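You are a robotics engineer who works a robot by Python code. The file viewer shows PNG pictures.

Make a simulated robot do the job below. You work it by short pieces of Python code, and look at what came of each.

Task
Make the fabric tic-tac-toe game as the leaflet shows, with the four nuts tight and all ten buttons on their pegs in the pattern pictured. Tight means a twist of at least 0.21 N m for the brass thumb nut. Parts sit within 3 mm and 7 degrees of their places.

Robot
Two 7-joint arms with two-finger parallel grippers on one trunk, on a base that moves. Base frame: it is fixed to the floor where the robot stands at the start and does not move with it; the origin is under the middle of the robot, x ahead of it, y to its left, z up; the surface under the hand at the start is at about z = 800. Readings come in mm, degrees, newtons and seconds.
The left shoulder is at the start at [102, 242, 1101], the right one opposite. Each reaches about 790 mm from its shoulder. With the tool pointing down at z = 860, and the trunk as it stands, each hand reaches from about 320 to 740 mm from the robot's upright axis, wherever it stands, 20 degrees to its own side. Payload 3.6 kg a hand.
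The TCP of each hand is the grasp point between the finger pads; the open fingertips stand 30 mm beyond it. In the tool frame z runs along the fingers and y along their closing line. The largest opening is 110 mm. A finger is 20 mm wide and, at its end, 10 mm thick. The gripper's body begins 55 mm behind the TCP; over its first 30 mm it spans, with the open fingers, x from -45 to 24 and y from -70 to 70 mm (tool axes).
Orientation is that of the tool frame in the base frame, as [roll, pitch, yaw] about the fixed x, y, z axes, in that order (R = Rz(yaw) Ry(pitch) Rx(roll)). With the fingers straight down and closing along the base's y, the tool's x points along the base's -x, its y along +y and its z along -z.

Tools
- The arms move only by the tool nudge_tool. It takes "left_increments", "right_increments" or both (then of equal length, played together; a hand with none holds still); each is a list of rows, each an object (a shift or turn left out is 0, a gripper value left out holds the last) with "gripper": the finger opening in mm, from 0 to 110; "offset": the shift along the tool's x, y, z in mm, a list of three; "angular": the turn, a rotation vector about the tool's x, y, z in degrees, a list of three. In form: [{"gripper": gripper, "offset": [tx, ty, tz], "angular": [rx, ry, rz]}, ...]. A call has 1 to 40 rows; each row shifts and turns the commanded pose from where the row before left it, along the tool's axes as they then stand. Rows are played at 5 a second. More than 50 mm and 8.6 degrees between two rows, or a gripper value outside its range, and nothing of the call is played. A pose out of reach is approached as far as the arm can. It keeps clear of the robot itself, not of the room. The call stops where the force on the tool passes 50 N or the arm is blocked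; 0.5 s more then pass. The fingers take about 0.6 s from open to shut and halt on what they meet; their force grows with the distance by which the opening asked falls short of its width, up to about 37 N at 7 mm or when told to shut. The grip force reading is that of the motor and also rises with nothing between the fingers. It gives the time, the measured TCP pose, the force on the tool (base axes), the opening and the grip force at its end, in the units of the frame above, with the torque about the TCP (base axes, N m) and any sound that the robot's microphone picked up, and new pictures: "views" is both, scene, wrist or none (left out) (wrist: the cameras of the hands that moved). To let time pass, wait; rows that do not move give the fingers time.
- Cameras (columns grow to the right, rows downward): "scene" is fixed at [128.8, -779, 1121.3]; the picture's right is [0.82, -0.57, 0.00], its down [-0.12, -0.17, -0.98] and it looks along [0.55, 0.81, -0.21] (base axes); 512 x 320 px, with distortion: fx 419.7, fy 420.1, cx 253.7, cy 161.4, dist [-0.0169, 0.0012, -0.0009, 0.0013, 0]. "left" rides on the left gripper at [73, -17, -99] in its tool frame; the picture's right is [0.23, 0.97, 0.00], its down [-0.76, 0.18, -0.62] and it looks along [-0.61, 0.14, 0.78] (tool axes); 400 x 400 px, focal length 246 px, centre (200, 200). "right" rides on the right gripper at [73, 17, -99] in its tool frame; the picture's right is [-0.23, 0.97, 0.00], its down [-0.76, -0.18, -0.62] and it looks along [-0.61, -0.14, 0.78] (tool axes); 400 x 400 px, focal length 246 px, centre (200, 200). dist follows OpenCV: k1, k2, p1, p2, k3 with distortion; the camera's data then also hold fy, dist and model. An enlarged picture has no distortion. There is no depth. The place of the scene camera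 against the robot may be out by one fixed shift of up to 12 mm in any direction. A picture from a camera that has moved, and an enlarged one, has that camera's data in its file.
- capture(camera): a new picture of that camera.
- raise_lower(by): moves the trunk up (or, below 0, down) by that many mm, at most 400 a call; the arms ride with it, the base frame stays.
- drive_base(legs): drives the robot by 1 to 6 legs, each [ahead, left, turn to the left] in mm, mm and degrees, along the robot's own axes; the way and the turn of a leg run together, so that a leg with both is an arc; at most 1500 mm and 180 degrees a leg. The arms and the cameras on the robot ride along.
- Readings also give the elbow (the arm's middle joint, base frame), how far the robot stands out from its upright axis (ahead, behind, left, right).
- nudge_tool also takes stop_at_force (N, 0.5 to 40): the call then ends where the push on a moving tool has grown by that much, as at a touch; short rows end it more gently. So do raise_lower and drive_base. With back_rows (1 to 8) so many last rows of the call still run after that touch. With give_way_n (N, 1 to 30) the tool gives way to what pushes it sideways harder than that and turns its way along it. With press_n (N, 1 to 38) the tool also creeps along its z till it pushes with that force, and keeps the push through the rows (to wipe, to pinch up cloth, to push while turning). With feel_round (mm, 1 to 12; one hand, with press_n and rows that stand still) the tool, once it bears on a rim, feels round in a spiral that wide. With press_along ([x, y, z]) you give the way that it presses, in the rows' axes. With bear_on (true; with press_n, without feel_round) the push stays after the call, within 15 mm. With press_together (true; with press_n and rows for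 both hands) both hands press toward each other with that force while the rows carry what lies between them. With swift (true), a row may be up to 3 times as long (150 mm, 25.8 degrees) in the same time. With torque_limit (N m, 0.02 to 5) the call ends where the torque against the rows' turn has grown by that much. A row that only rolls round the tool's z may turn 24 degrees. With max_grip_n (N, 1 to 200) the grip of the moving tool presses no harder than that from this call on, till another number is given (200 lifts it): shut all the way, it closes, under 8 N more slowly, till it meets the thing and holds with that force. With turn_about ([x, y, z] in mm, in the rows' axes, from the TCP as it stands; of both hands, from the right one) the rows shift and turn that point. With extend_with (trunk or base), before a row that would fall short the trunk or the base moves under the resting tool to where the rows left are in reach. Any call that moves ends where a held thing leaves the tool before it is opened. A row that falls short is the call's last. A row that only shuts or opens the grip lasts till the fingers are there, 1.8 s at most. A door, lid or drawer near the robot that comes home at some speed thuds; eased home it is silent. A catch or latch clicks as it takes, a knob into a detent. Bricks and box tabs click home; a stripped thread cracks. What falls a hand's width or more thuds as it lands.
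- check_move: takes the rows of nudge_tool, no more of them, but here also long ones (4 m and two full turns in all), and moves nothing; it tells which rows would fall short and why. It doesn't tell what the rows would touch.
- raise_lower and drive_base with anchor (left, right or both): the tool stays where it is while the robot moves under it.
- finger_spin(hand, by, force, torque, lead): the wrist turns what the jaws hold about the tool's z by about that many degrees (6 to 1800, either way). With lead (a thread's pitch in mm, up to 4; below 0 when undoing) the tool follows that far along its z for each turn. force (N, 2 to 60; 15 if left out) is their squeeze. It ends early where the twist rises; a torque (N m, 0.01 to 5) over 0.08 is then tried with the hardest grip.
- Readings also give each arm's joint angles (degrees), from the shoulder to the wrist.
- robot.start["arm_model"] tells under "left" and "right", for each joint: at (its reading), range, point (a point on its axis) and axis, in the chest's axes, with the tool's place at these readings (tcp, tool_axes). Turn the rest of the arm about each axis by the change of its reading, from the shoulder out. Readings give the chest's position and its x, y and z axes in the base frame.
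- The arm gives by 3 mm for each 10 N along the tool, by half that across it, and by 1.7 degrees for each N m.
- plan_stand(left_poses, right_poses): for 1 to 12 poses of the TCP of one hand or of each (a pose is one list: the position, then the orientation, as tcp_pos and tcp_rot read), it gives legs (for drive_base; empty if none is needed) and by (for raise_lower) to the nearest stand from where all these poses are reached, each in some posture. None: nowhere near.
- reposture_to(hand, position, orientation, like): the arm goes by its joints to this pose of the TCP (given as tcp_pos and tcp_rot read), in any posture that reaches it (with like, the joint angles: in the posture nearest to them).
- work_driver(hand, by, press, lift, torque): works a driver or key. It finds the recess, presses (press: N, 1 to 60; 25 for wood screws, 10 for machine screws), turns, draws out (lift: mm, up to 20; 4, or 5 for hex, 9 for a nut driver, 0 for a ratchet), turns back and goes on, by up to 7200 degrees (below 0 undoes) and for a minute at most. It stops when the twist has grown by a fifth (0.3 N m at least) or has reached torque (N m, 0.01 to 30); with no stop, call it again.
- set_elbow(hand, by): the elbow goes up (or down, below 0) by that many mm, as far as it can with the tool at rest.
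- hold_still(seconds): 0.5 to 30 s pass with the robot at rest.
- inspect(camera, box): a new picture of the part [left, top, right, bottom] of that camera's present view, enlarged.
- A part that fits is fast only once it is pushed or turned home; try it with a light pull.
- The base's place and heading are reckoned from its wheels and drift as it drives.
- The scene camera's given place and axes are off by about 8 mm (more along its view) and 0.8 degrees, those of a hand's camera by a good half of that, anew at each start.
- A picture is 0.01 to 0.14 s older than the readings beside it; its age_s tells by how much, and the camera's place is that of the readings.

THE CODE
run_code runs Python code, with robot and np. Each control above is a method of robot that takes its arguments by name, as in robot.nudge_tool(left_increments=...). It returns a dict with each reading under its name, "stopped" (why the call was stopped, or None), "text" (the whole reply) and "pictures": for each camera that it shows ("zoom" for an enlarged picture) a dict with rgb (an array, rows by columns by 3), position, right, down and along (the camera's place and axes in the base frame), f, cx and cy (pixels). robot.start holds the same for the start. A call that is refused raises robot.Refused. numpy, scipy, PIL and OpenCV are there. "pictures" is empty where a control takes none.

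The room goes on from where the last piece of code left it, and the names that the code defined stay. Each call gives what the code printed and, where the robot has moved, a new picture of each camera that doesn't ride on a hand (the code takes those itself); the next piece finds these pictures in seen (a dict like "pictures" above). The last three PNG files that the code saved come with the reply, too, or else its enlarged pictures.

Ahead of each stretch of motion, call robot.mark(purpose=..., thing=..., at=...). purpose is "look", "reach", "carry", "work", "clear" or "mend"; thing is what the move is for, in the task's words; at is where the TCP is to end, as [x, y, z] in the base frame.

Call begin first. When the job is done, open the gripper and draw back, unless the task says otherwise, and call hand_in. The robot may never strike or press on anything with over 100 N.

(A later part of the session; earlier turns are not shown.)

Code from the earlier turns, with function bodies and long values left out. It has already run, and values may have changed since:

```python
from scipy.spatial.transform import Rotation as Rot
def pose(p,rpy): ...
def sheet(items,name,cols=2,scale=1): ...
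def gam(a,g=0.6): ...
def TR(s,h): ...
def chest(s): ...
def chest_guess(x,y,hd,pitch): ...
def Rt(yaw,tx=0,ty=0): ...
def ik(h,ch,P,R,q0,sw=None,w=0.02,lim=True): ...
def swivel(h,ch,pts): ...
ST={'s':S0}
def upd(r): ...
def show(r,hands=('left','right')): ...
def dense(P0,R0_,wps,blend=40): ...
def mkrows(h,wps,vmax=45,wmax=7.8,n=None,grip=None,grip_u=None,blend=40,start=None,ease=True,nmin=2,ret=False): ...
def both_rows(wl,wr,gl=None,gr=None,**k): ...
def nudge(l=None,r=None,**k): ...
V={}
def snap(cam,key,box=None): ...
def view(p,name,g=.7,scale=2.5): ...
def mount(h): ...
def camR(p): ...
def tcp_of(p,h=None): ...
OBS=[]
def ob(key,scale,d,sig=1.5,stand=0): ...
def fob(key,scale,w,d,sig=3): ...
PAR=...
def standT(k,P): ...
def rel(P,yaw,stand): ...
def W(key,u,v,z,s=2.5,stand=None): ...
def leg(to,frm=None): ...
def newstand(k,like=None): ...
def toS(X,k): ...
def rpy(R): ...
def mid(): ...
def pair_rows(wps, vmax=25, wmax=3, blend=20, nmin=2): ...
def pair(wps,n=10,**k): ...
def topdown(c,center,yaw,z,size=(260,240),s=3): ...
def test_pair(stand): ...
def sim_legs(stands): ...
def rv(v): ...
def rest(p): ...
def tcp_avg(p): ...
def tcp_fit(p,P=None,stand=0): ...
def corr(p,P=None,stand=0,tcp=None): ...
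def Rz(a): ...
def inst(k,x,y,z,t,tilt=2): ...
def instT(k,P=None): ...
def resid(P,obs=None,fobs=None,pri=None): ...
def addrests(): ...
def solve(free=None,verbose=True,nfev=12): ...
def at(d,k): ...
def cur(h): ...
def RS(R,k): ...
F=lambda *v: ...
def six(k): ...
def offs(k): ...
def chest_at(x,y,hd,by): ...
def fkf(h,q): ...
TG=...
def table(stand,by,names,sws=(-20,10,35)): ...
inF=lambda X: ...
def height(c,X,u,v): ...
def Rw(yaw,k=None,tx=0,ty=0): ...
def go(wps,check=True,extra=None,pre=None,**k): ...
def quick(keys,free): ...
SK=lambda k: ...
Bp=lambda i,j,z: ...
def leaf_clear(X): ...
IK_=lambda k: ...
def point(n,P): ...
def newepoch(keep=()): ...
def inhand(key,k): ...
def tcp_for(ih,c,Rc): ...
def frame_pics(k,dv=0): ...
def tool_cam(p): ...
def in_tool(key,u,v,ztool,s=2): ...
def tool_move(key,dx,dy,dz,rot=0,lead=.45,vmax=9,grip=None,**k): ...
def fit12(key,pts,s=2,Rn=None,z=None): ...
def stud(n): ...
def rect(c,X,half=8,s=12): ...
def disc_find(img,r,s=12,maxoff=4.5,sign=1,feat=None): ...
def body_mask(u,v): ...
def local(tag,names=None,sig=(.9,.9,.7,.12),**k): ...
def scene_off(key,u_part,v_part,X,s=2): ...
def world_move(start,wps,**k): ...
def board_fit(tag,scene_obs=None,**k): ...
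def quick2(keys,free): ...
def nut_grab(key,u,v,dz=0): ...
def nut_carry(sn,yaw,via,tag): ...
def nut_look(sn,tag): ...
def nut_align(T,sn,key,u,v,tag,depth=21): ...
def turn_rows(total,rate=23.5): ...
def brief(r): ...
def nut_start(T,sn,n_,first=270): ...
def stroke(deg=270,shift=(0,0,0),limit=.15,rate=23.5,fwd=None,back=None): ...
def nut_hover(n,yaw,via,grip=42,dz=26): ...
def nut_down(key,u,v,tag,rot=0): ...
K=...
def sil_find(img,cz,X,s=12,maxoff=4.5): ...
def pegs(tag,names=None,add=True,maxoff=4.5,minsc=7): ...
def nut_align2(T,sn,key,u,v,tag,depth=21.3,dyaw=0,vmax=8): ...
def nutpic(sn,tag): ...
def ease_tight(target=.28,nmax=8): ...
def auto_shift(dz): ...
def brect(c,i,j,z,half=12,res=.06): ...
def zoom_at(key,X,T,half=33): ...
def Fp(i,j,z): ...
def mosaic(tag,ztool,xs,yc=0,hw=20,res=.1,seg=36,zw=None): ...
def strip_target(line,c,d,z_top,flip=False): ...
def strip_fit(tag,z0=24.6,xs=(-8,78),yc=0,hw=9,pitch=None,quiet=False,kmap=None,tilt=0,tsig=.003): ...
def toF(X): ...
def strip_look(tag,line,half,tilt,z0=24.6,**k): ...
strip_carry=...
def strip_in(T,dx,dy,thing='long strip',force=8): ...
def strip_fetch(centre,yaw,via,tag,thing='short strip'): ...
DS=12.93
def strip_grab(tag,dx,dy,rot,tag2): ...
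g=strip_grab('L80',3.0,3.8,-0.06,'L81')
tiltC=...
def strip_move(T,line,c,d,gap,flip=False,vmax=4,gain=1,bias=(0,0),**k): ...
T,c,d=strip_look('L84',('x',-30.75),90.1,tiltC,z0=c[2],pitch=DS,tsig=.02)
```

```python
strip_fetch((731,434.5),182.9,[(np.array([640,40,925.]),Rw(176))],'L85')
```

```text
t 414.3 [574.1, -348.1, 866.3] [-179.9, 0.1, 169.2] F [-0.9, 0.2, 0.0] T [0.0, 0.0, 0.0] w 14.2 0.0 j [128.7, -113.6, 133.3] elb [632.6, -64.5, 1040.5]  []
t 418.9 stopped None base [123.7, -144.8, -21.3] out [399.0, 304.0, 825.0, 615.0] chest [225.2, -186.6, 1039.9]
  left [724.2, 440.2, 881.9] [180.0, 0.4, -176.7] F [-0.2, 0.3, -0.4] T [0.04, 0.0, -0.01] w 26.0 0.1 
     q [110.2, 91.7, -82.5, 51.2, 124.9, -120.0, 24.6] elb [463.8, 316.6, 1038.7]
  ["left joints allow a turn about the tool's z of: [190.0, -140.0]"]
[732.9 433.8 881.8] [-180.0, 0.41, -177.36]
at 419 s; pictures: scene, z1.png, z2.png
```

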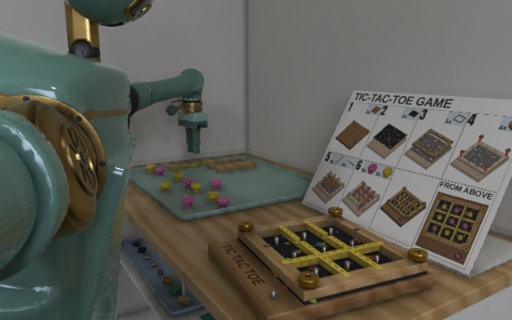

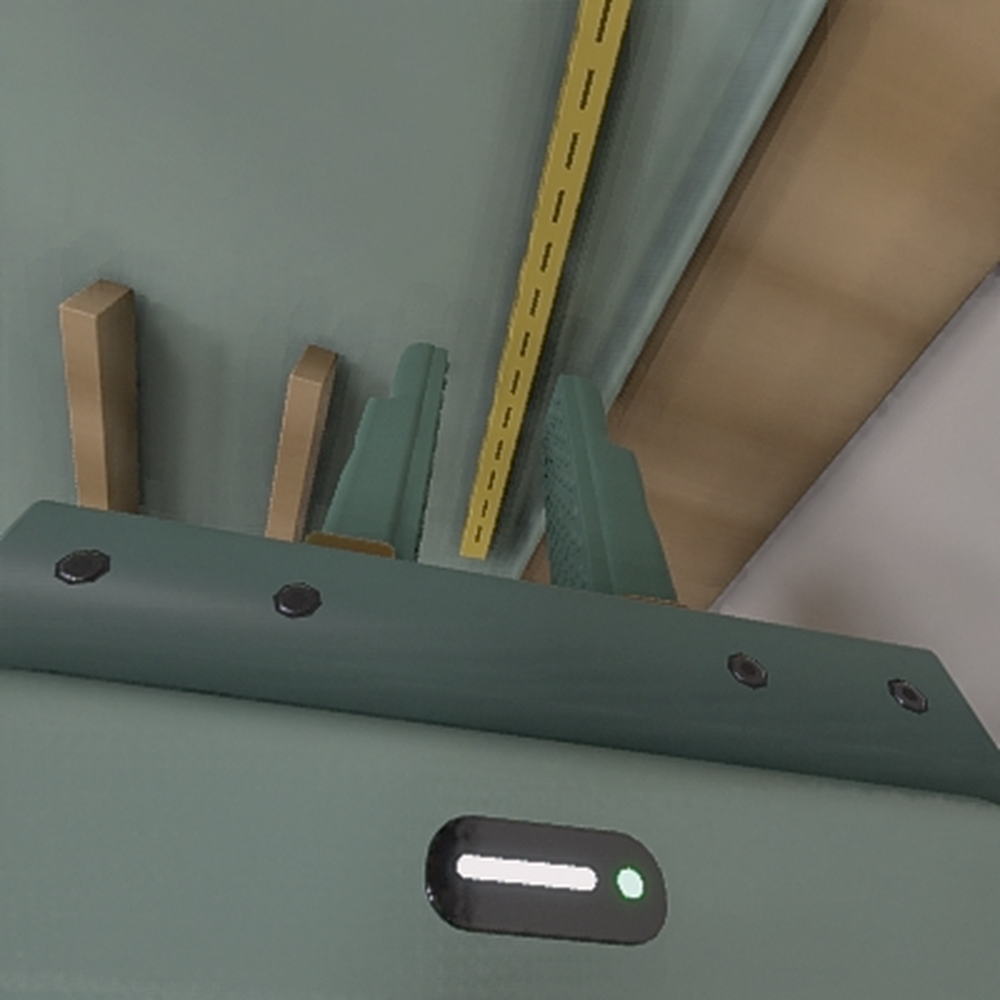

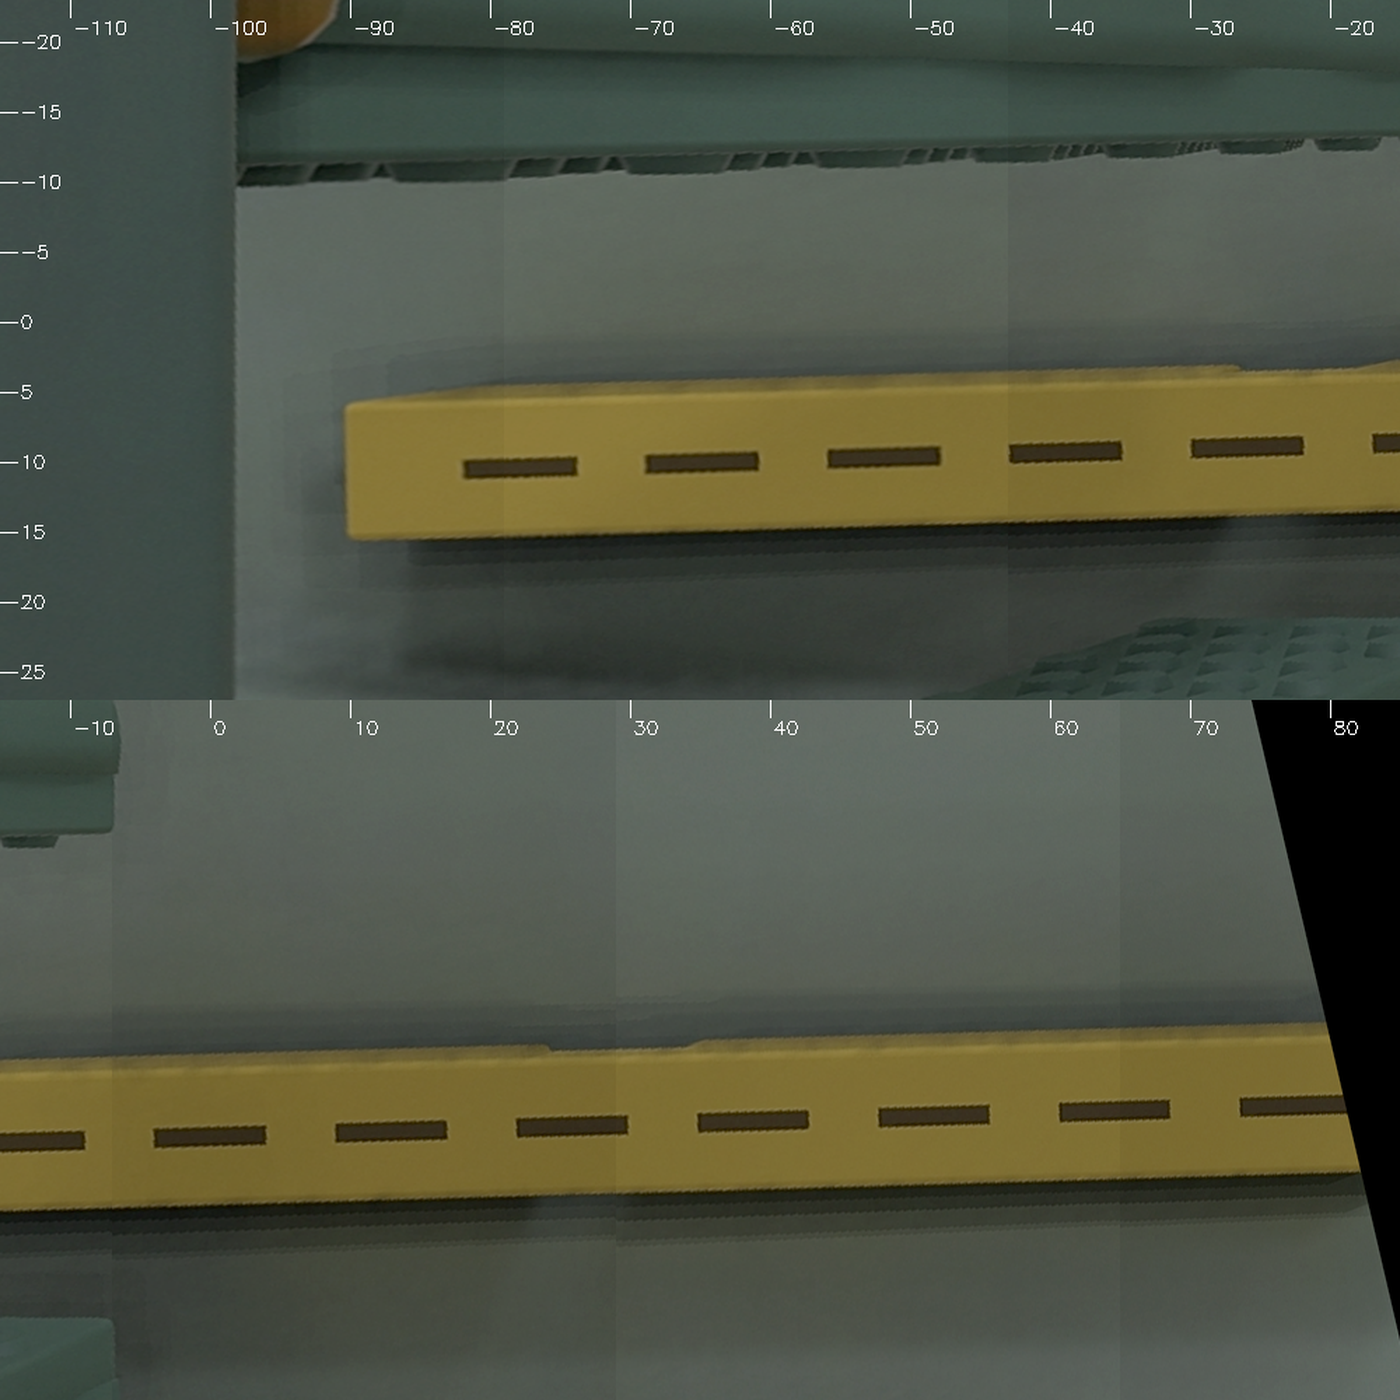

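```python
g=strip_grab('L85',0.0,8.15,-1.65,'L86')
if g:
    c,d,tiltD=g
    r=strip_carry(('x',30.75),c,d,[(np.array([610,30,928.]),Rw(176))],flip=True,thing='short strip',gap=10)
    if r: T,c,d=strip_look('L87',('x',30.75),90.1,tiltD,z0=c[2],pitch=DS)
```

```text
t 421.3 stopped None base [123.7, -144.8, -21.3] out [394.0, 304.0, 834.0, 615.0] chest [225.2, -186.7, 1039.9]
  left [722.5, 450.0, 839.5] [179.9, 0.1, -174.7] F [0.3, 0.0, -0.5] T [-0.03, 0.01, 0.03] w 20.2 0.0 
     q [104.2, 91.3, -87.3, 48.1, 125.4, -108.2, 18.1] elb [466.5, 314.7, 1033.3]
  ["left joints allow a turn about the tool's z of: [190.0, -150.0]"]
t 421.9 [724.3, 449.5, 839.6] [179.9, 0.1, -174.7] F [0.3, -0.4, 0.9] T [-0.01, 0.02, -0.03] w 9.1 37.6 j [125.4, -108.3, 18.1] elb [466.1, 317.2, 1031.1]  []
dashes [[-0.68, -0.21], [12.26, -0.15], [25.17, -0.1], [38.09, -0.05], [50.98, 0.01], [63.89, 0.07]] centre [-0.74, -0.19, 22.18] yaw 0.22 pitch -0.14 rms 0.33
t 426.5 stopped None base [123.7, -144.8, -21.3] out [537.0, 303.0, 377.0, 616.0] chest [225.4, -187.0, 1039.5]
  left [581.5, -284.3, 887.6] [179.8, 0.2, 169.2] F [-0.3, 0.4, 0.2] T [0.01, -0.02, -0.03] w 9.1 37.3 
     q [105.4, 19.4, -78.7, 106.7, 134.8, -125.8, 142.2] elb [642.7, -7.6, 1022.7]
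  ["left joints allow a turn about the tool's z of: [340.0, -90.0]"]
pNL [-2.  -0.2]; pNM [-2.  0.]; pNR [-2.   0.2]; pML [-2.  -0.3]; pMM [-2.1 -0.1]; pMR [-2.1  0. ]; pFM [-2.  -0.2]; pFR [-2.  -0.1]; 
 corr [1.97, 0.12, 0.28, 0.02, 0.08, 0.07] res [0.2, 0.2, -0.4, 0.4, -0.5, 0.0, 0.4, 0.1, 0.3, 0.2, -0.0, -0.1, 0.2, -0.5, 0.1, -0.5]
dashes [[-0.91, -0.21], [12.03, -0.15], [24.95, -0.15], [37.89, -0.13], [50.82, -0.1], [63.74, -0.1]] centre [-0.89, -0.2, 22.15] yaw 0.08 pitch -0.09 rms 0.30
 strip top 1 [-92.8  31.8 865.7]
 strip top 0 [ -2.7  31.9 865.8]
 strip top -1 [ 87.4  31.9 866. ]
at 427 s; pictures: scene, z1.png, pegs.png, z2.png
```

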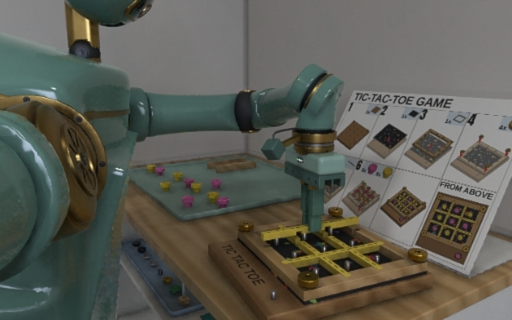

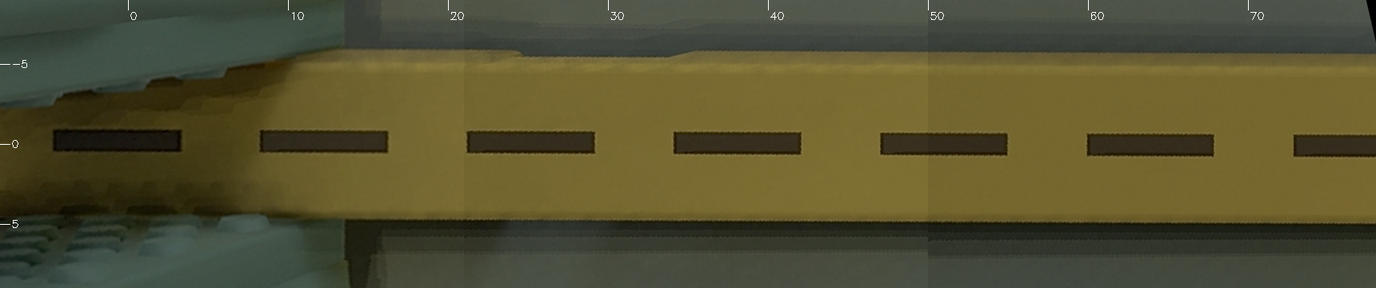

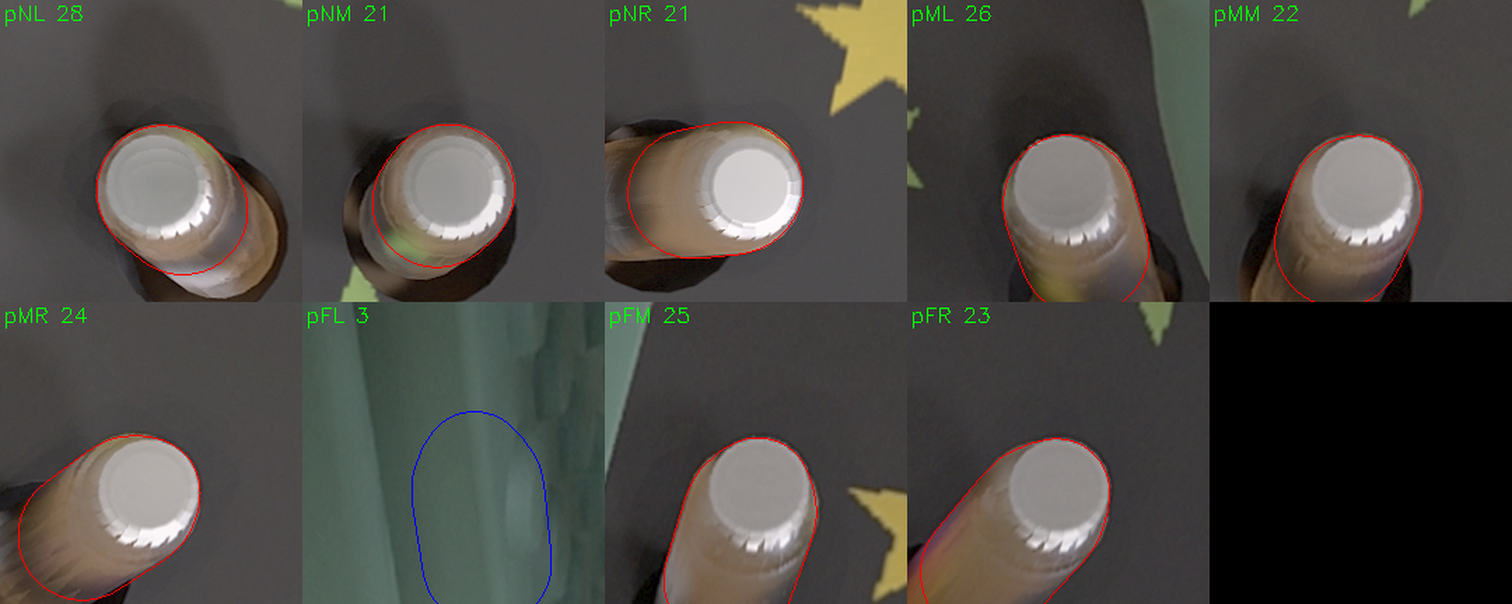

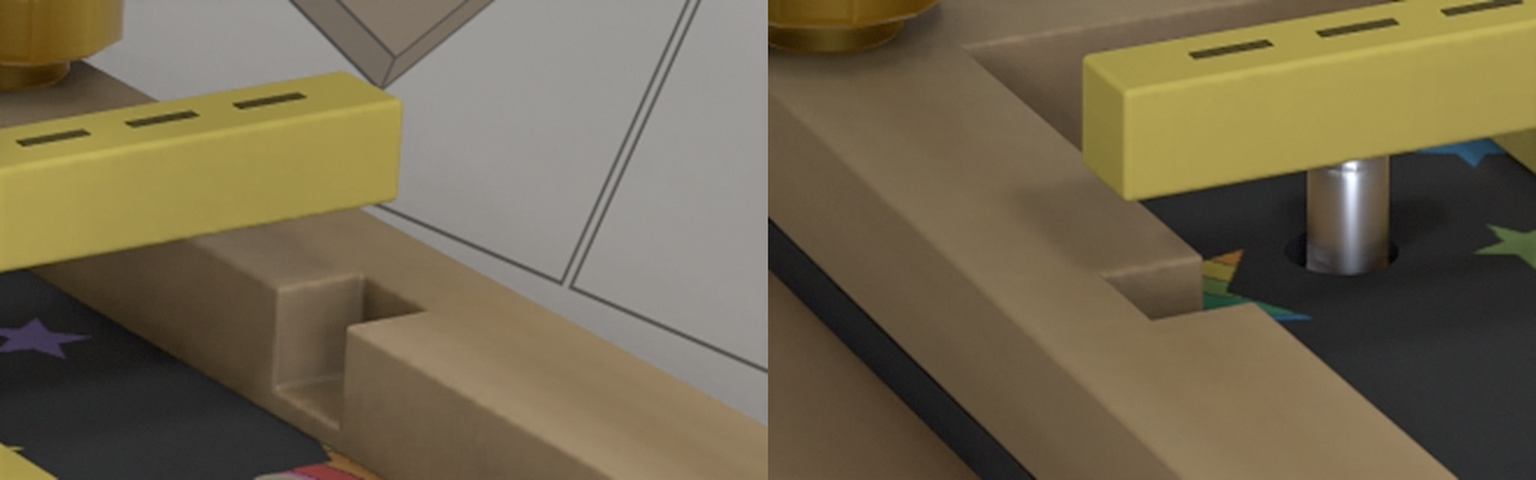

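```python
r=strip_move(T,('x',30.75),c,d,1.3,flip=True,gain=.75,bias=(.15,0),vmax=5)
T,c,d=strip_look('L88',('x',30.75),90.1,tiltD,z0=c[2],pitch=DS)
```

```text
move [-2.1 -0.8  9.8] [0.1 0.1 0.1]
t 427.5 stopped None base [123.7, -144.8, -21.3] out [542.0, 303.0, 377.0, 616.0] chest [225.4, -187.1, 1039.4]
  left [585.1, -285.5, 877.4] [-179.8, -0.1, 169.4] F [0.0, -0.4, 0.3] T [0.0, 0.01, 0.02] w 9.1 37.0 
     q [103.7, 19.4, -78.5, 106.0, 132.9, -125.2, 140.8] elb [644.2, -4.4, 1014.3]
  ["left joints allow a turn about the tool's z of: [340.0, -90.0]"]
pNL [-2.  -0.3]; pNM [-1.9  0.4]; pNR [-1.7  1. ]; pML [-2.3 -0.2]; pMM [-2.2  0.4]; pMR [-2.1  0.9]; pFM [-2.4  0.3]; pFR [-2.3  0.7]; 
 corr [1.73, -0.14, 1.15, 0.03, 0.15, 0.02] res [0.3, 0.5, -0.3, 0.5, -0.7, -0.1, 0.5, 0.0, -0.0, -0.0, -0.1, -0.0, 0.4, -0.4, 0.3, -0.6]
dashes [[-0.91, -0.21], [12.03, -0.15], [24.95, -0.15], [37.89, -0.15], [50.82, -0.12], [63.77, -0.1]] centre [-0.86, -0.2, 22.07] yaw 0.07 pitch -0.13 rms 0.24
 strip top 1 [-89.2  30.1 857. ]
 strip top 0 [  0.9  30.2 856.4]
 strip top -1 [ 91.   30.4 855.9]
at 428 s; pictures: scene, pegs.png, z2.png
```

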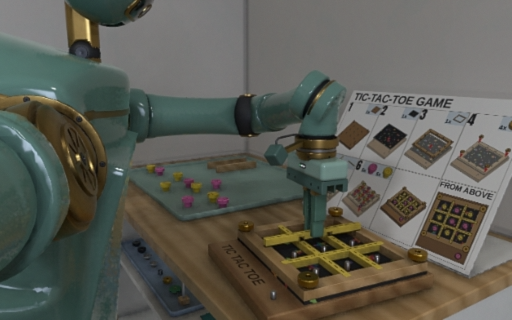

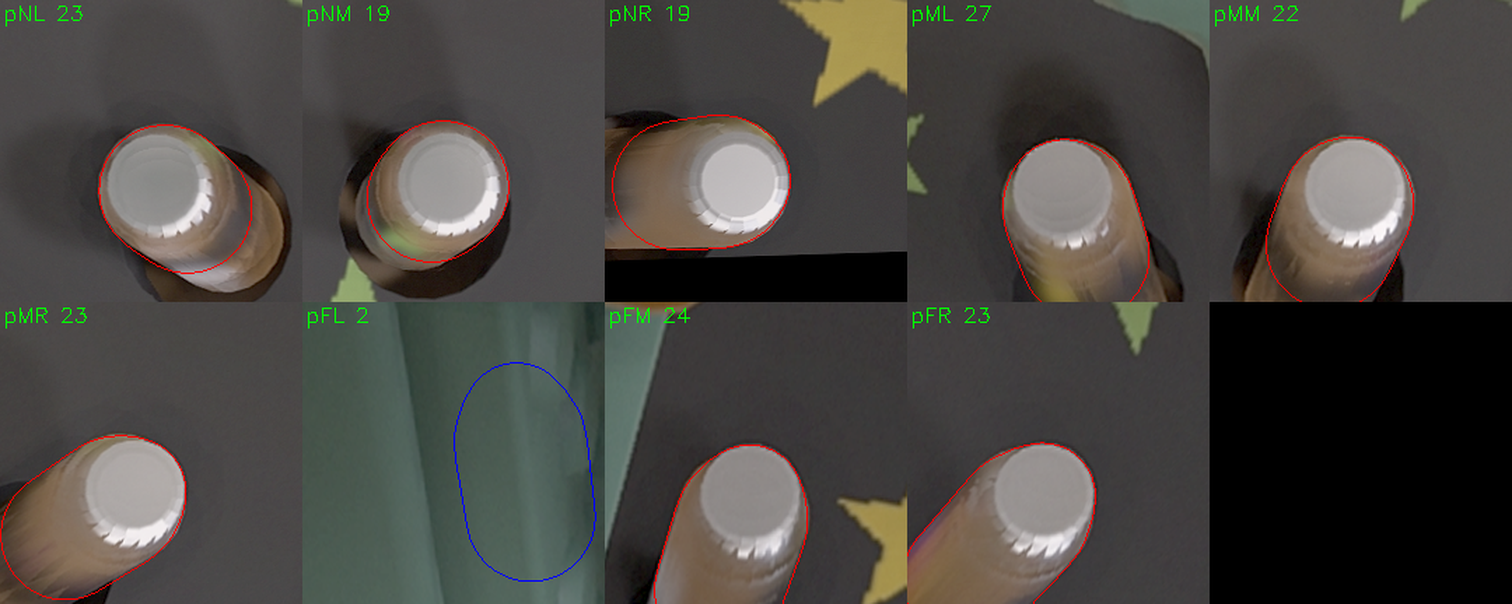

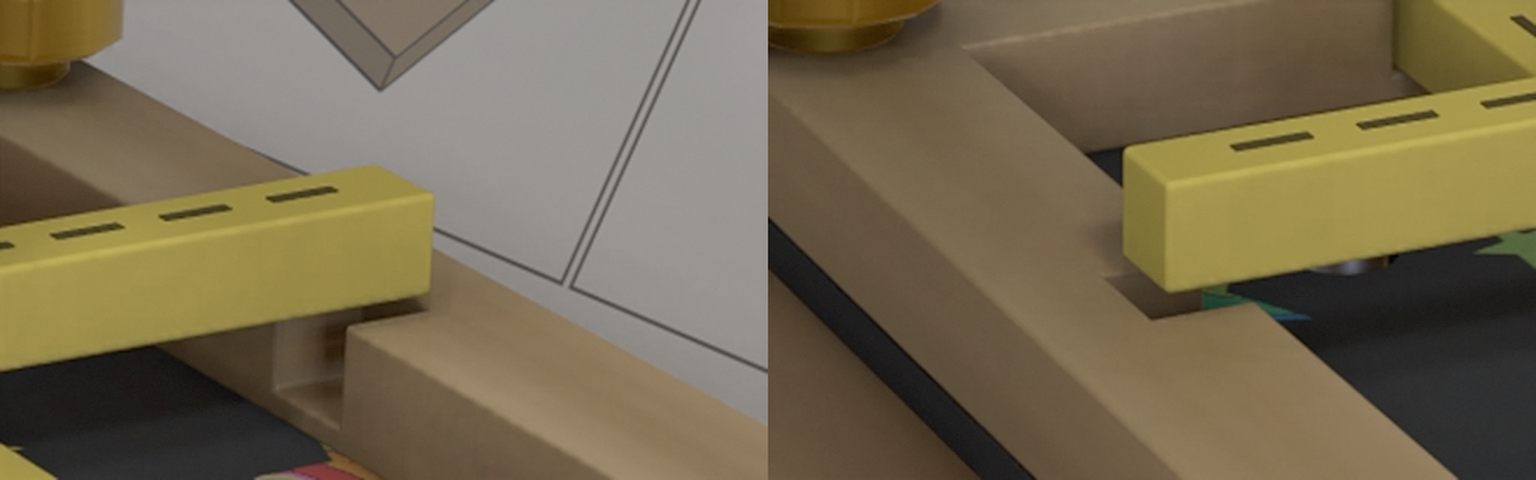

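```python
strip_in(T,-0.75,0.55,thing='short strip',force=9)
T,c,d=strip_look('L89',('x',30.75),90.1,tiltD,z0=c[2],pitch=DS,tsig=.02)
```

```text
t 428.7 [583.2, -285.5, 873.3] [-179.8, 0.0, 169.4] F [-0.5, -0.9, -0.7] T [-0.01, -0.01, -0.05] w 9.1 36.3 j [132.2, -124.9, 140.8] elb [641.2, -5.6, 1010.9]  []
t 430.1 [584.7, -285.4, 864.8] [-179.7, 0.0, 169.4] F [1.2, -0.4, 9.5] T [0.02, -0.01, -0.05] w 9.1 36.7 j [130.4, -124.3, 140.3] elb [644.8, -4.1, 1005.5]  []
pNL [-1.6 -1. ]; pNM [-1.5 -0.3]; pNR [-1.3  0.2]; pML [-2.  -0.9]; pMM [-1.9 -0.3]; pMR [-1.7  0.3]; pFM [-2.2 -0.2]; pFR [-2.   0.3]; 
 corr [1.31, 0.54, 1.19, 0.02, 0.08, -0.04] res [0.6, 0.2, -0.6, 0.8, -0.2, 0.0, 0.4, -0.0, 0.1, -0.1, -0.3, -0.2, 0.2, -0.3, 0.0, -0.4]
dashes [[-0.86, -0.22], [12.08, -0.16], [25.0, -0.17], [37.95, -0.15], [50.84, -0.14], [63.78, -0.12]] centre [-0.89, -0.2, 22.12] yaw 0.08 pitch 0.08 rms 0.26
 strip top 1 [-90.3  30.9 843.9]
 strip top 0 [ -0.2  31.  843.9]
 strip top -1 [ 89.9  31.1 843.9]
at 430 s; pictures: scene, pegs.png, z2.png
```

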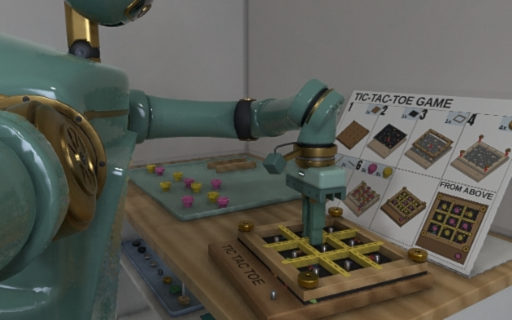

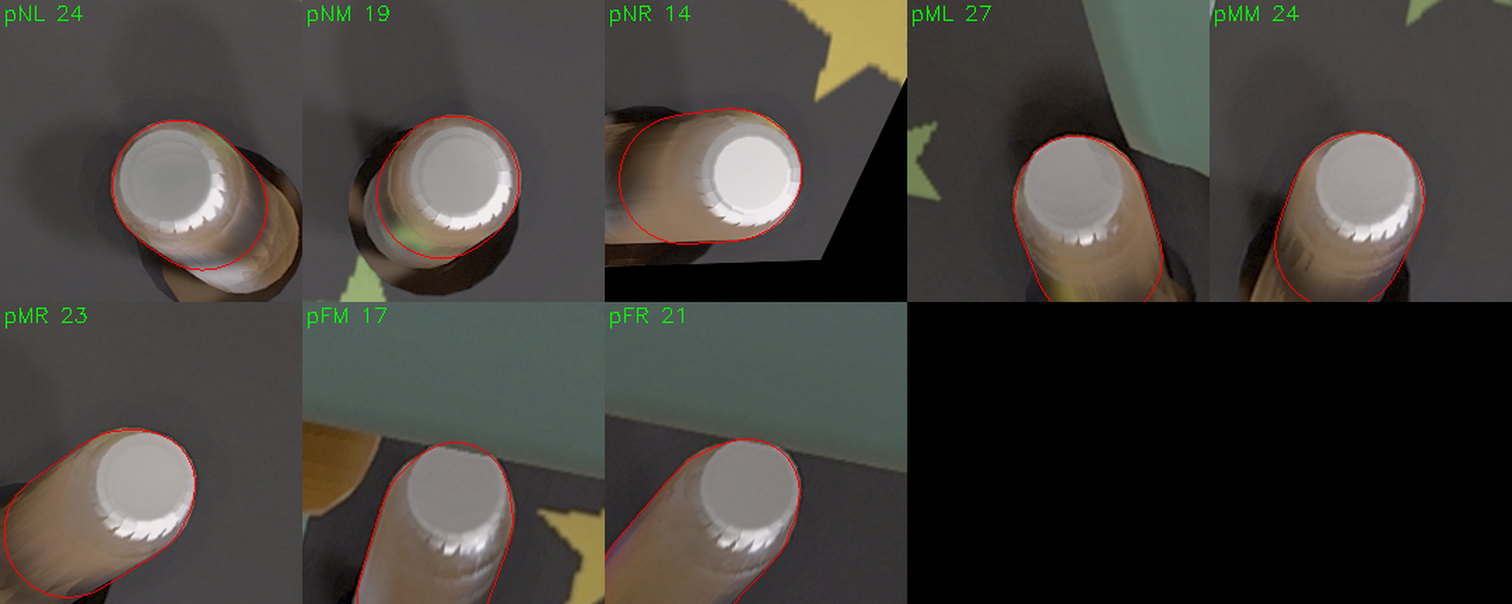

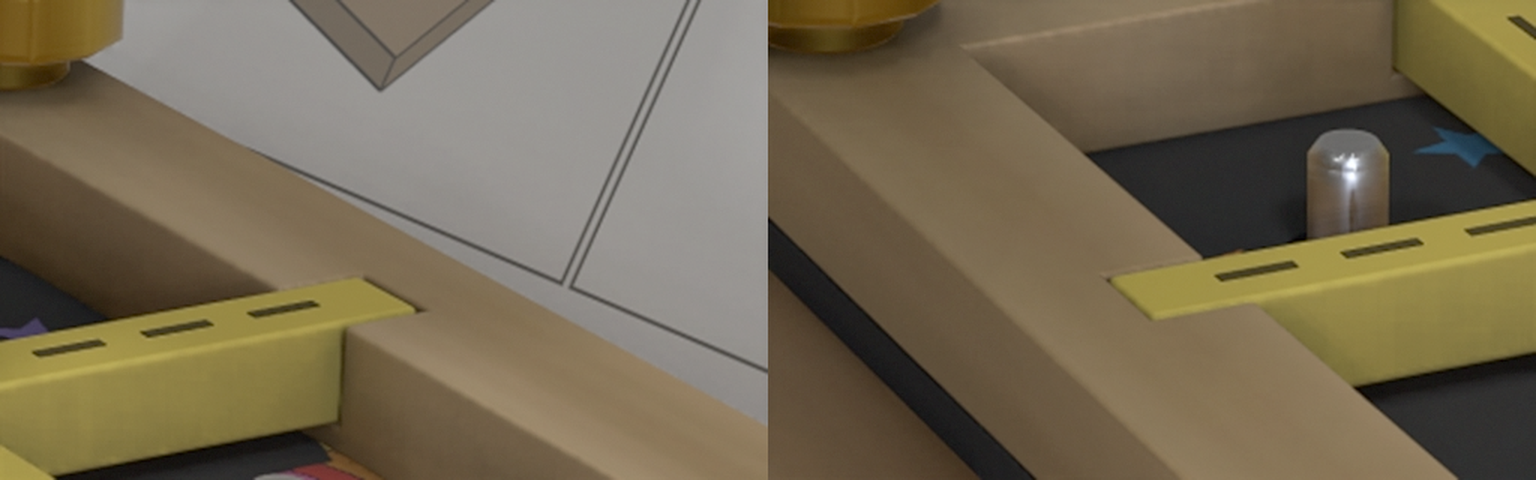

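```python
p=snap('scene','S90a',[405,190,495,275]);view(p,'z1.png',.7,3)
p=snap('scene','S90b',[340,155,400,210]);view(p,'z2.png',.7,2.5)
p=snap('scene','S90c',[135,155,245,215]);view(p,'z3.png',.7,2.5)
```

```text
at 430 s; pictures: z1.png, z2.png, z3.png
```

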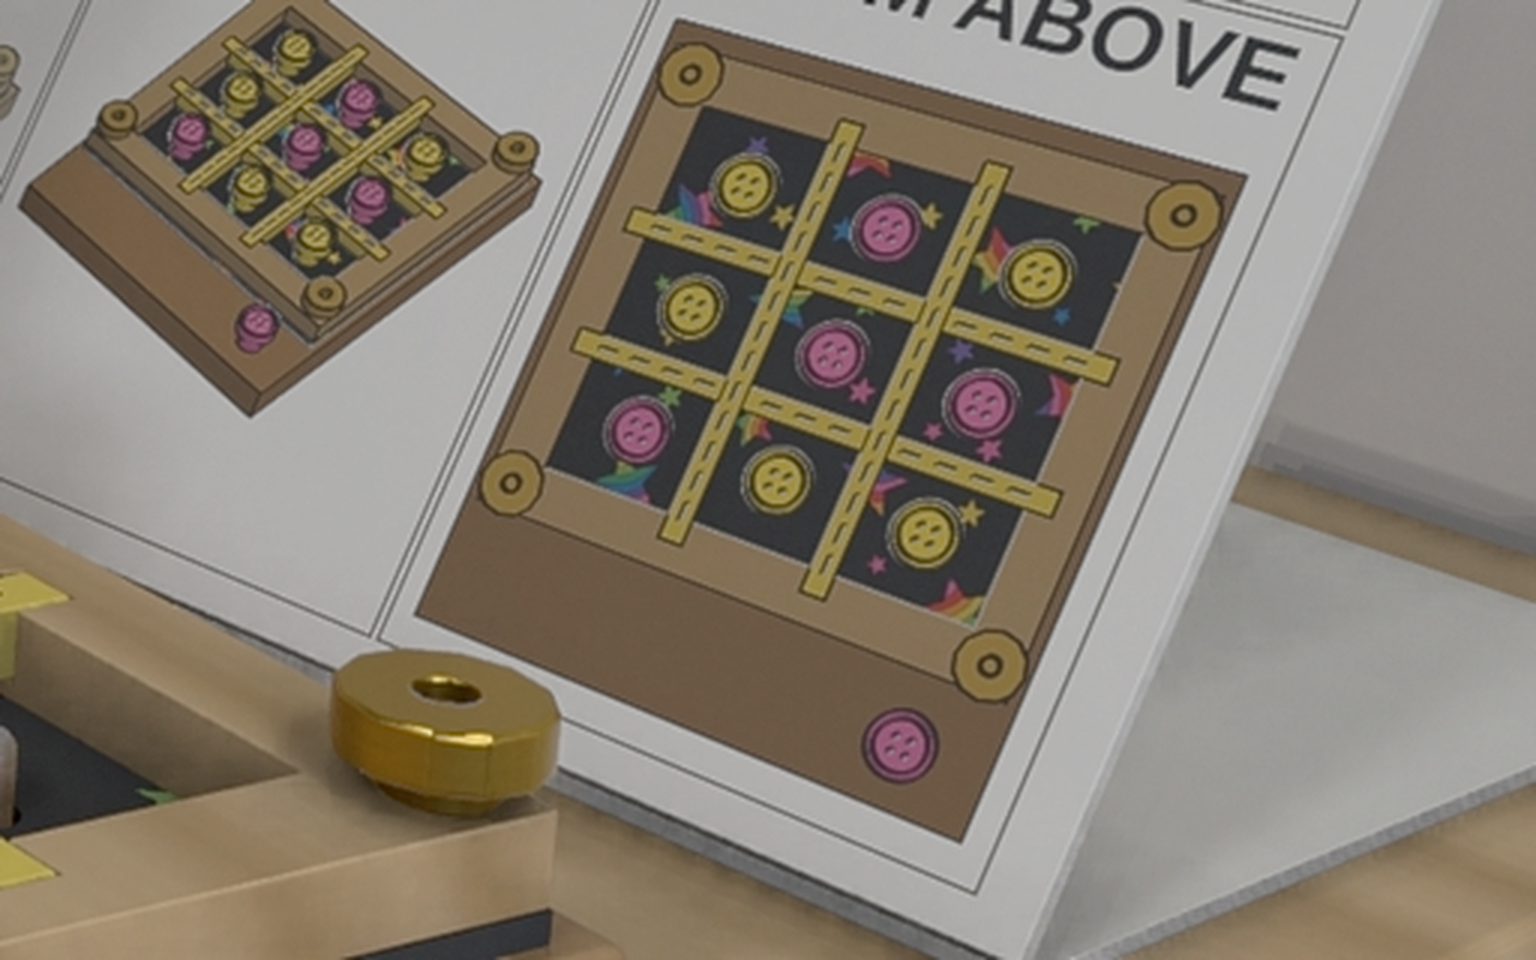

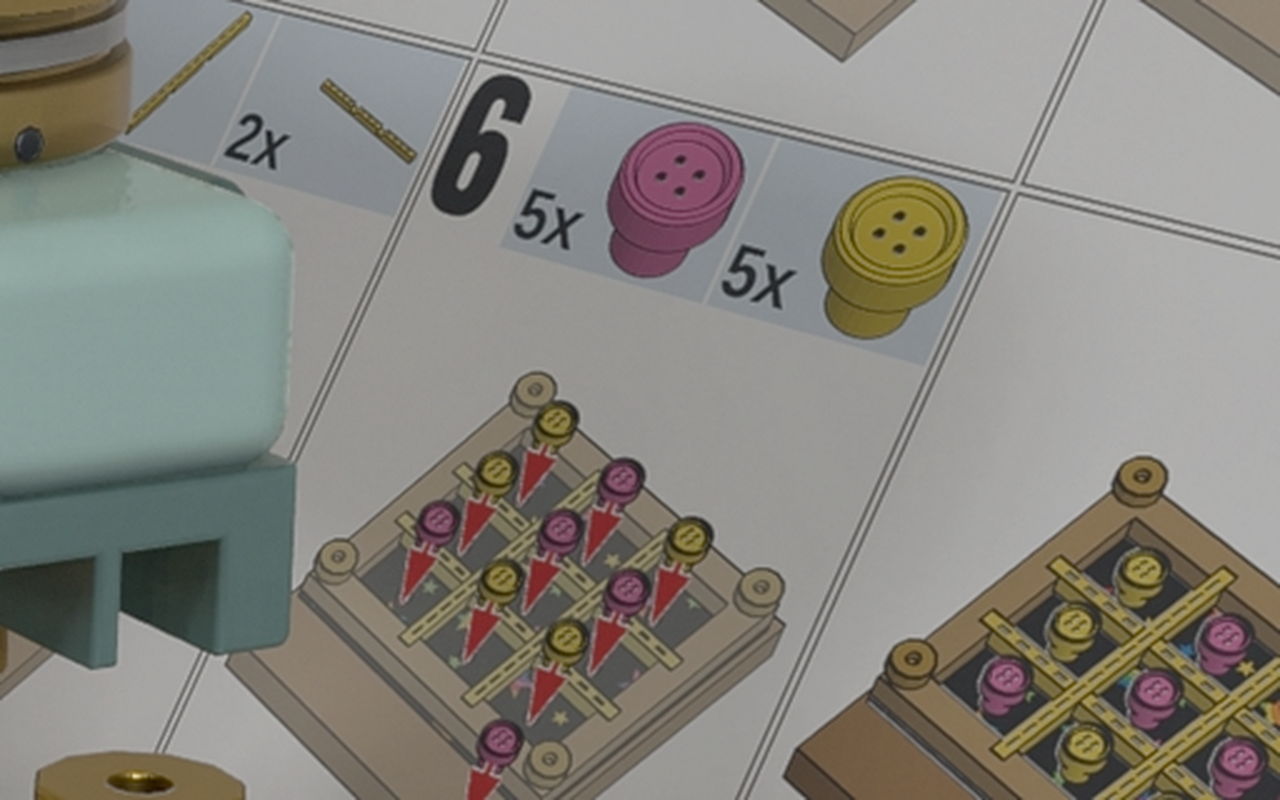

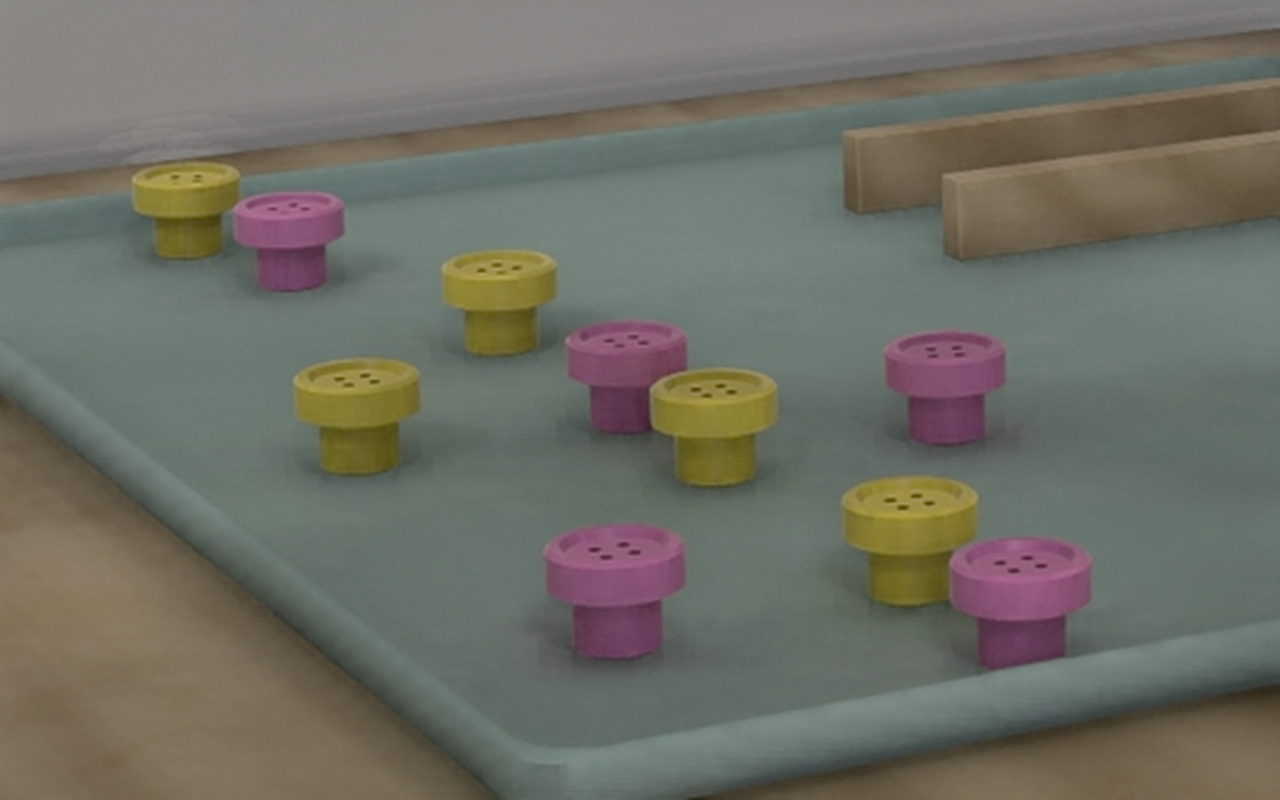

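```python
for n in ['Y1','Y2','Y3','Y4','Y5','P1','P2','P3','P4','P5']:
    print(n,point(n,PAR));TG[n]=(toS(point(n,PAR),K)*[1,1,0]+[0,0,852],150)
for n in ['pFR','pNL','p10','pFL']: TG[n]=(toS(point(n,PAR),K)*[1,1,0]+[0,0,875],100)
print([ (j['range']) for j in robot.start['arm_model']['left']['joints']] if 'joints' in robot.start['arm_model']['left'] else robot.start['arm_model']['left'])
b=np.array(ST['s']['robot x, y, heading'])
for back in (55,70):
    s_=b+[-back*np.cos(np.radians(b[2])),-back*np.sin(np.radians(b[2])),0]
    table(tuple(np.round(s_,1)),-70,['P1','P5','Y1','Y5','pFR','pNL','p10'],sws=(-10,20))
```

```text
Y1 [545.8 226.  826.1]
Y2 [600.4  72.7 826.1]
Y3 [607.  171.8 826.1]
Y4 [616.1 301.9 826.1]
Y5 [590.8 439.9 826.1]
P1 [536.2  77.6 826.1]
P2 [610.6 221.6 826.1]
P3 [599.  391.2 826.1]
P4 [665.8 171.2 826.1]
P5 [597.   22.9 826.1]
{'at': [142.39, 55.87, -95.64, 130.93, 163.86, -118.01, 115.63], 'range': [[-66.0, 170.0], [-23.0, 147.0], [-147.0, 147.0], [2.0, 144.0], [-164.0, 164.0], [-164.0, 164.0], [-172.0, 172.0]], 'point': [[19.3, 173.6, 0.2], [19.3, 241.7, 0.2], [51.3, 319.1, 41.8], [143.0, 483.7, 156.2], [181.3, 402.4, 191.8], [223.3, 213.6, 222.4], [236.0, 213.5, 168.9]], 'axis': [[0.0, -1.0, 0.0], [-0.7925, 0.0, 0.6098], [-0.3421, -0.8278, -0.4447], [0.7391, 0.0551, -0.6713], [-0.2143, 0.9641, -0.1567], [-0.8757, 0.3739, 0.3057], [-0.2311, 0.0009, 0.9729]], 'slides': [False, False, False, False, False, False, False], 'tcp': [267.2, 213.4, 37.6], 'tool_axes': [[-0.9729, -0.0014, -0.2311], [-0.0012, 1.0, -0.0012], [0.2311, -0.0009, -0.9729]]}
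(np.float64(72.5), np.float64(-124.8), np.float64(-21.3)) -70 shoulder [ 284.    52.5 1029.7]
  P1        d=250 | [170, 98, -145, 142, 133, -123, 82] e2 z996 | [28, 110, -16, 142, 122, -85, 62] e0 z1130
  P5        d=311 | [79, 75, -54, 129, 132, -125, 87] e0 z992 | [160, 69, -147, 129, 125, -88, 68] e2 z1116
  Y1        d=311 | [125, 117, -98, 129, 132, -125, 47] e0 z992 | [71, 121, -65, 129, 125, -86, 27] e0 z1124
  Y5        d=492 | [122, 113, -94, 82, 125, -121, 1] e0 z1006 | [75, 115, -74, 82, 134, -93, -14] e0 z1095
  pFR       d=556 | [107, -4, -80, 57, 125, -121, 44] e0 z1027 | [121, -5, -105, 57, 140, -100, 31] e0 z1088
  pNL       d=394 | [103, 23, -78, 109, 134, -126, 72] e0 z1009 | [129, 22, -106, 109, 132, -91, 51] e0 z1126
  p10       d=456 | [105, -6, -80, 93, 131, -125, 83] e0 z1014 | [126, -6, -100, 93, 135, -93, 65] e0 z1115
(np.float64(58.5), np.float64(-119.4), np.float64(-21.3)) -70 shoulder [ 270.    57.9 1029.7]
  P1        d=263 | [170, 94, -147, 140, 130, -117, 78] e7 z1012 | [167, 86, -147, 138, 129, -110, 77] e27 z1047
  P5        d=325 | [82, 73, -58, 126, 132, -124, 86] e0 z992 | [159, 66, -146, 126, 125, -86, 65] e0 z1123
  Y1        d=320 | [127, 114, -100, 127, 132, -125, 48] e0 z992 | [68, 119, -61, 127, 125, -86, 28] e0 z1123
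  Y5        d=496 | [123, 111, -95, 80, 125, -121, 2] e0 z1006 | [73, 113, -71, 80, 134, -93, -13] e0 z1094
  pFR       d=568 | [108, -7, -80, 50, 124, -121, 39] e0 z1030 | [120, -7, -106, 50, 141, -102, 28] e0 z1082
  pNL       d=408 | [104, 22, -78, 106, 133, -126, 69] e0 z1010 | [128, 21, -107, 106, 133, -91, 49] e0 z1124
  p10       d=465 | [105, -5, -80, 90, 130, -125, 80] e0 z1015 | [125, -6, -100, 90, 135, -94, 62] e0 z1113
at 430 s; pictures: none, as the robot has not moved
```

```python
t,R=cur('left')
robot.mark(purpose='clear',thing='short strip',at=(t+[0,0,80]).tolist())
r=go([(t+[0,0,45],R),(t+[18,-12,82],R)],blend=[20],pre=[{'gripper':14.5}],grip=40,grip_u=.7)
robot.mark(purpose='reach',thing='button',at=(np.array(r['left_tcp_pos'])+[-65,25,0]).tolist())
r=upd(robot.drive_base(legs=[[-70,0,0]]));show(r,('left',))
K=5;newstand(5,4);PAR['S5z']=PAR['S4z']
p=snap('left','L91');view(p,'z1.png',.7,2.5)
out=pegs('L91p',maxoff=6)
print();quick2([o[0] for o in OBS if o[0].startswith('L91p')],['S5x','S5y','S5t','S5z'])
```

```text
t 431.6 stopped None base [123.7, -144.8, -21.3] out [561.0, 303.0, 367.0, 616.0] chest [226.7, -187.0, 1040.5]
  left [600.1, -299.0, 943.0] [-179.8, -0.1, 169.4] F [0.8, -0.1, 0.1] T [0.02, 0.02, -0.01] w 40.0 0.1 
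     q [113.2, 17.0, -78.0, 98.0, 142.9, -128.3, 138.8] elb [637.8, -18.8, 1064.4]
  ["left joints allow a turn about the tool's z of: [340.0, -80.0]"]
t 432.9 stopped None base [54.0, -116.8, -21.5] out [560.0, 303.0, 366.0, 616.0] chest [158.7, -160.2, 1040.1]
  left [533.6, -274.1, 944.7] [-179.8, 0.0, 169.3] F [0.5, 0.6, 0.4] T [-0.01, -0.01, -0.03] w 40.0 0.0 
     q [113.3, 16.9, -78.0, 97.9, 142.9, -128.3, 138.9] elb [571.8, 6.2, 1065.3]
pNL [-2.4  0.1]; pNM [-2.5  0.2]; pNR [-2.5  0.3]; pML [-2.3  0. ]; pMR [-2.5  0.2]; pFL [-2.1  0. ]; pFR [-2.3  0. ]; 
S5x=4.96(1.03) S5y=-4.50(0.70) S5t=-0.61(0.14) S5z=-0.16(0.52) rms 0.2 []
at 433 s; pictures: scene, z1.png, pegs.png
```

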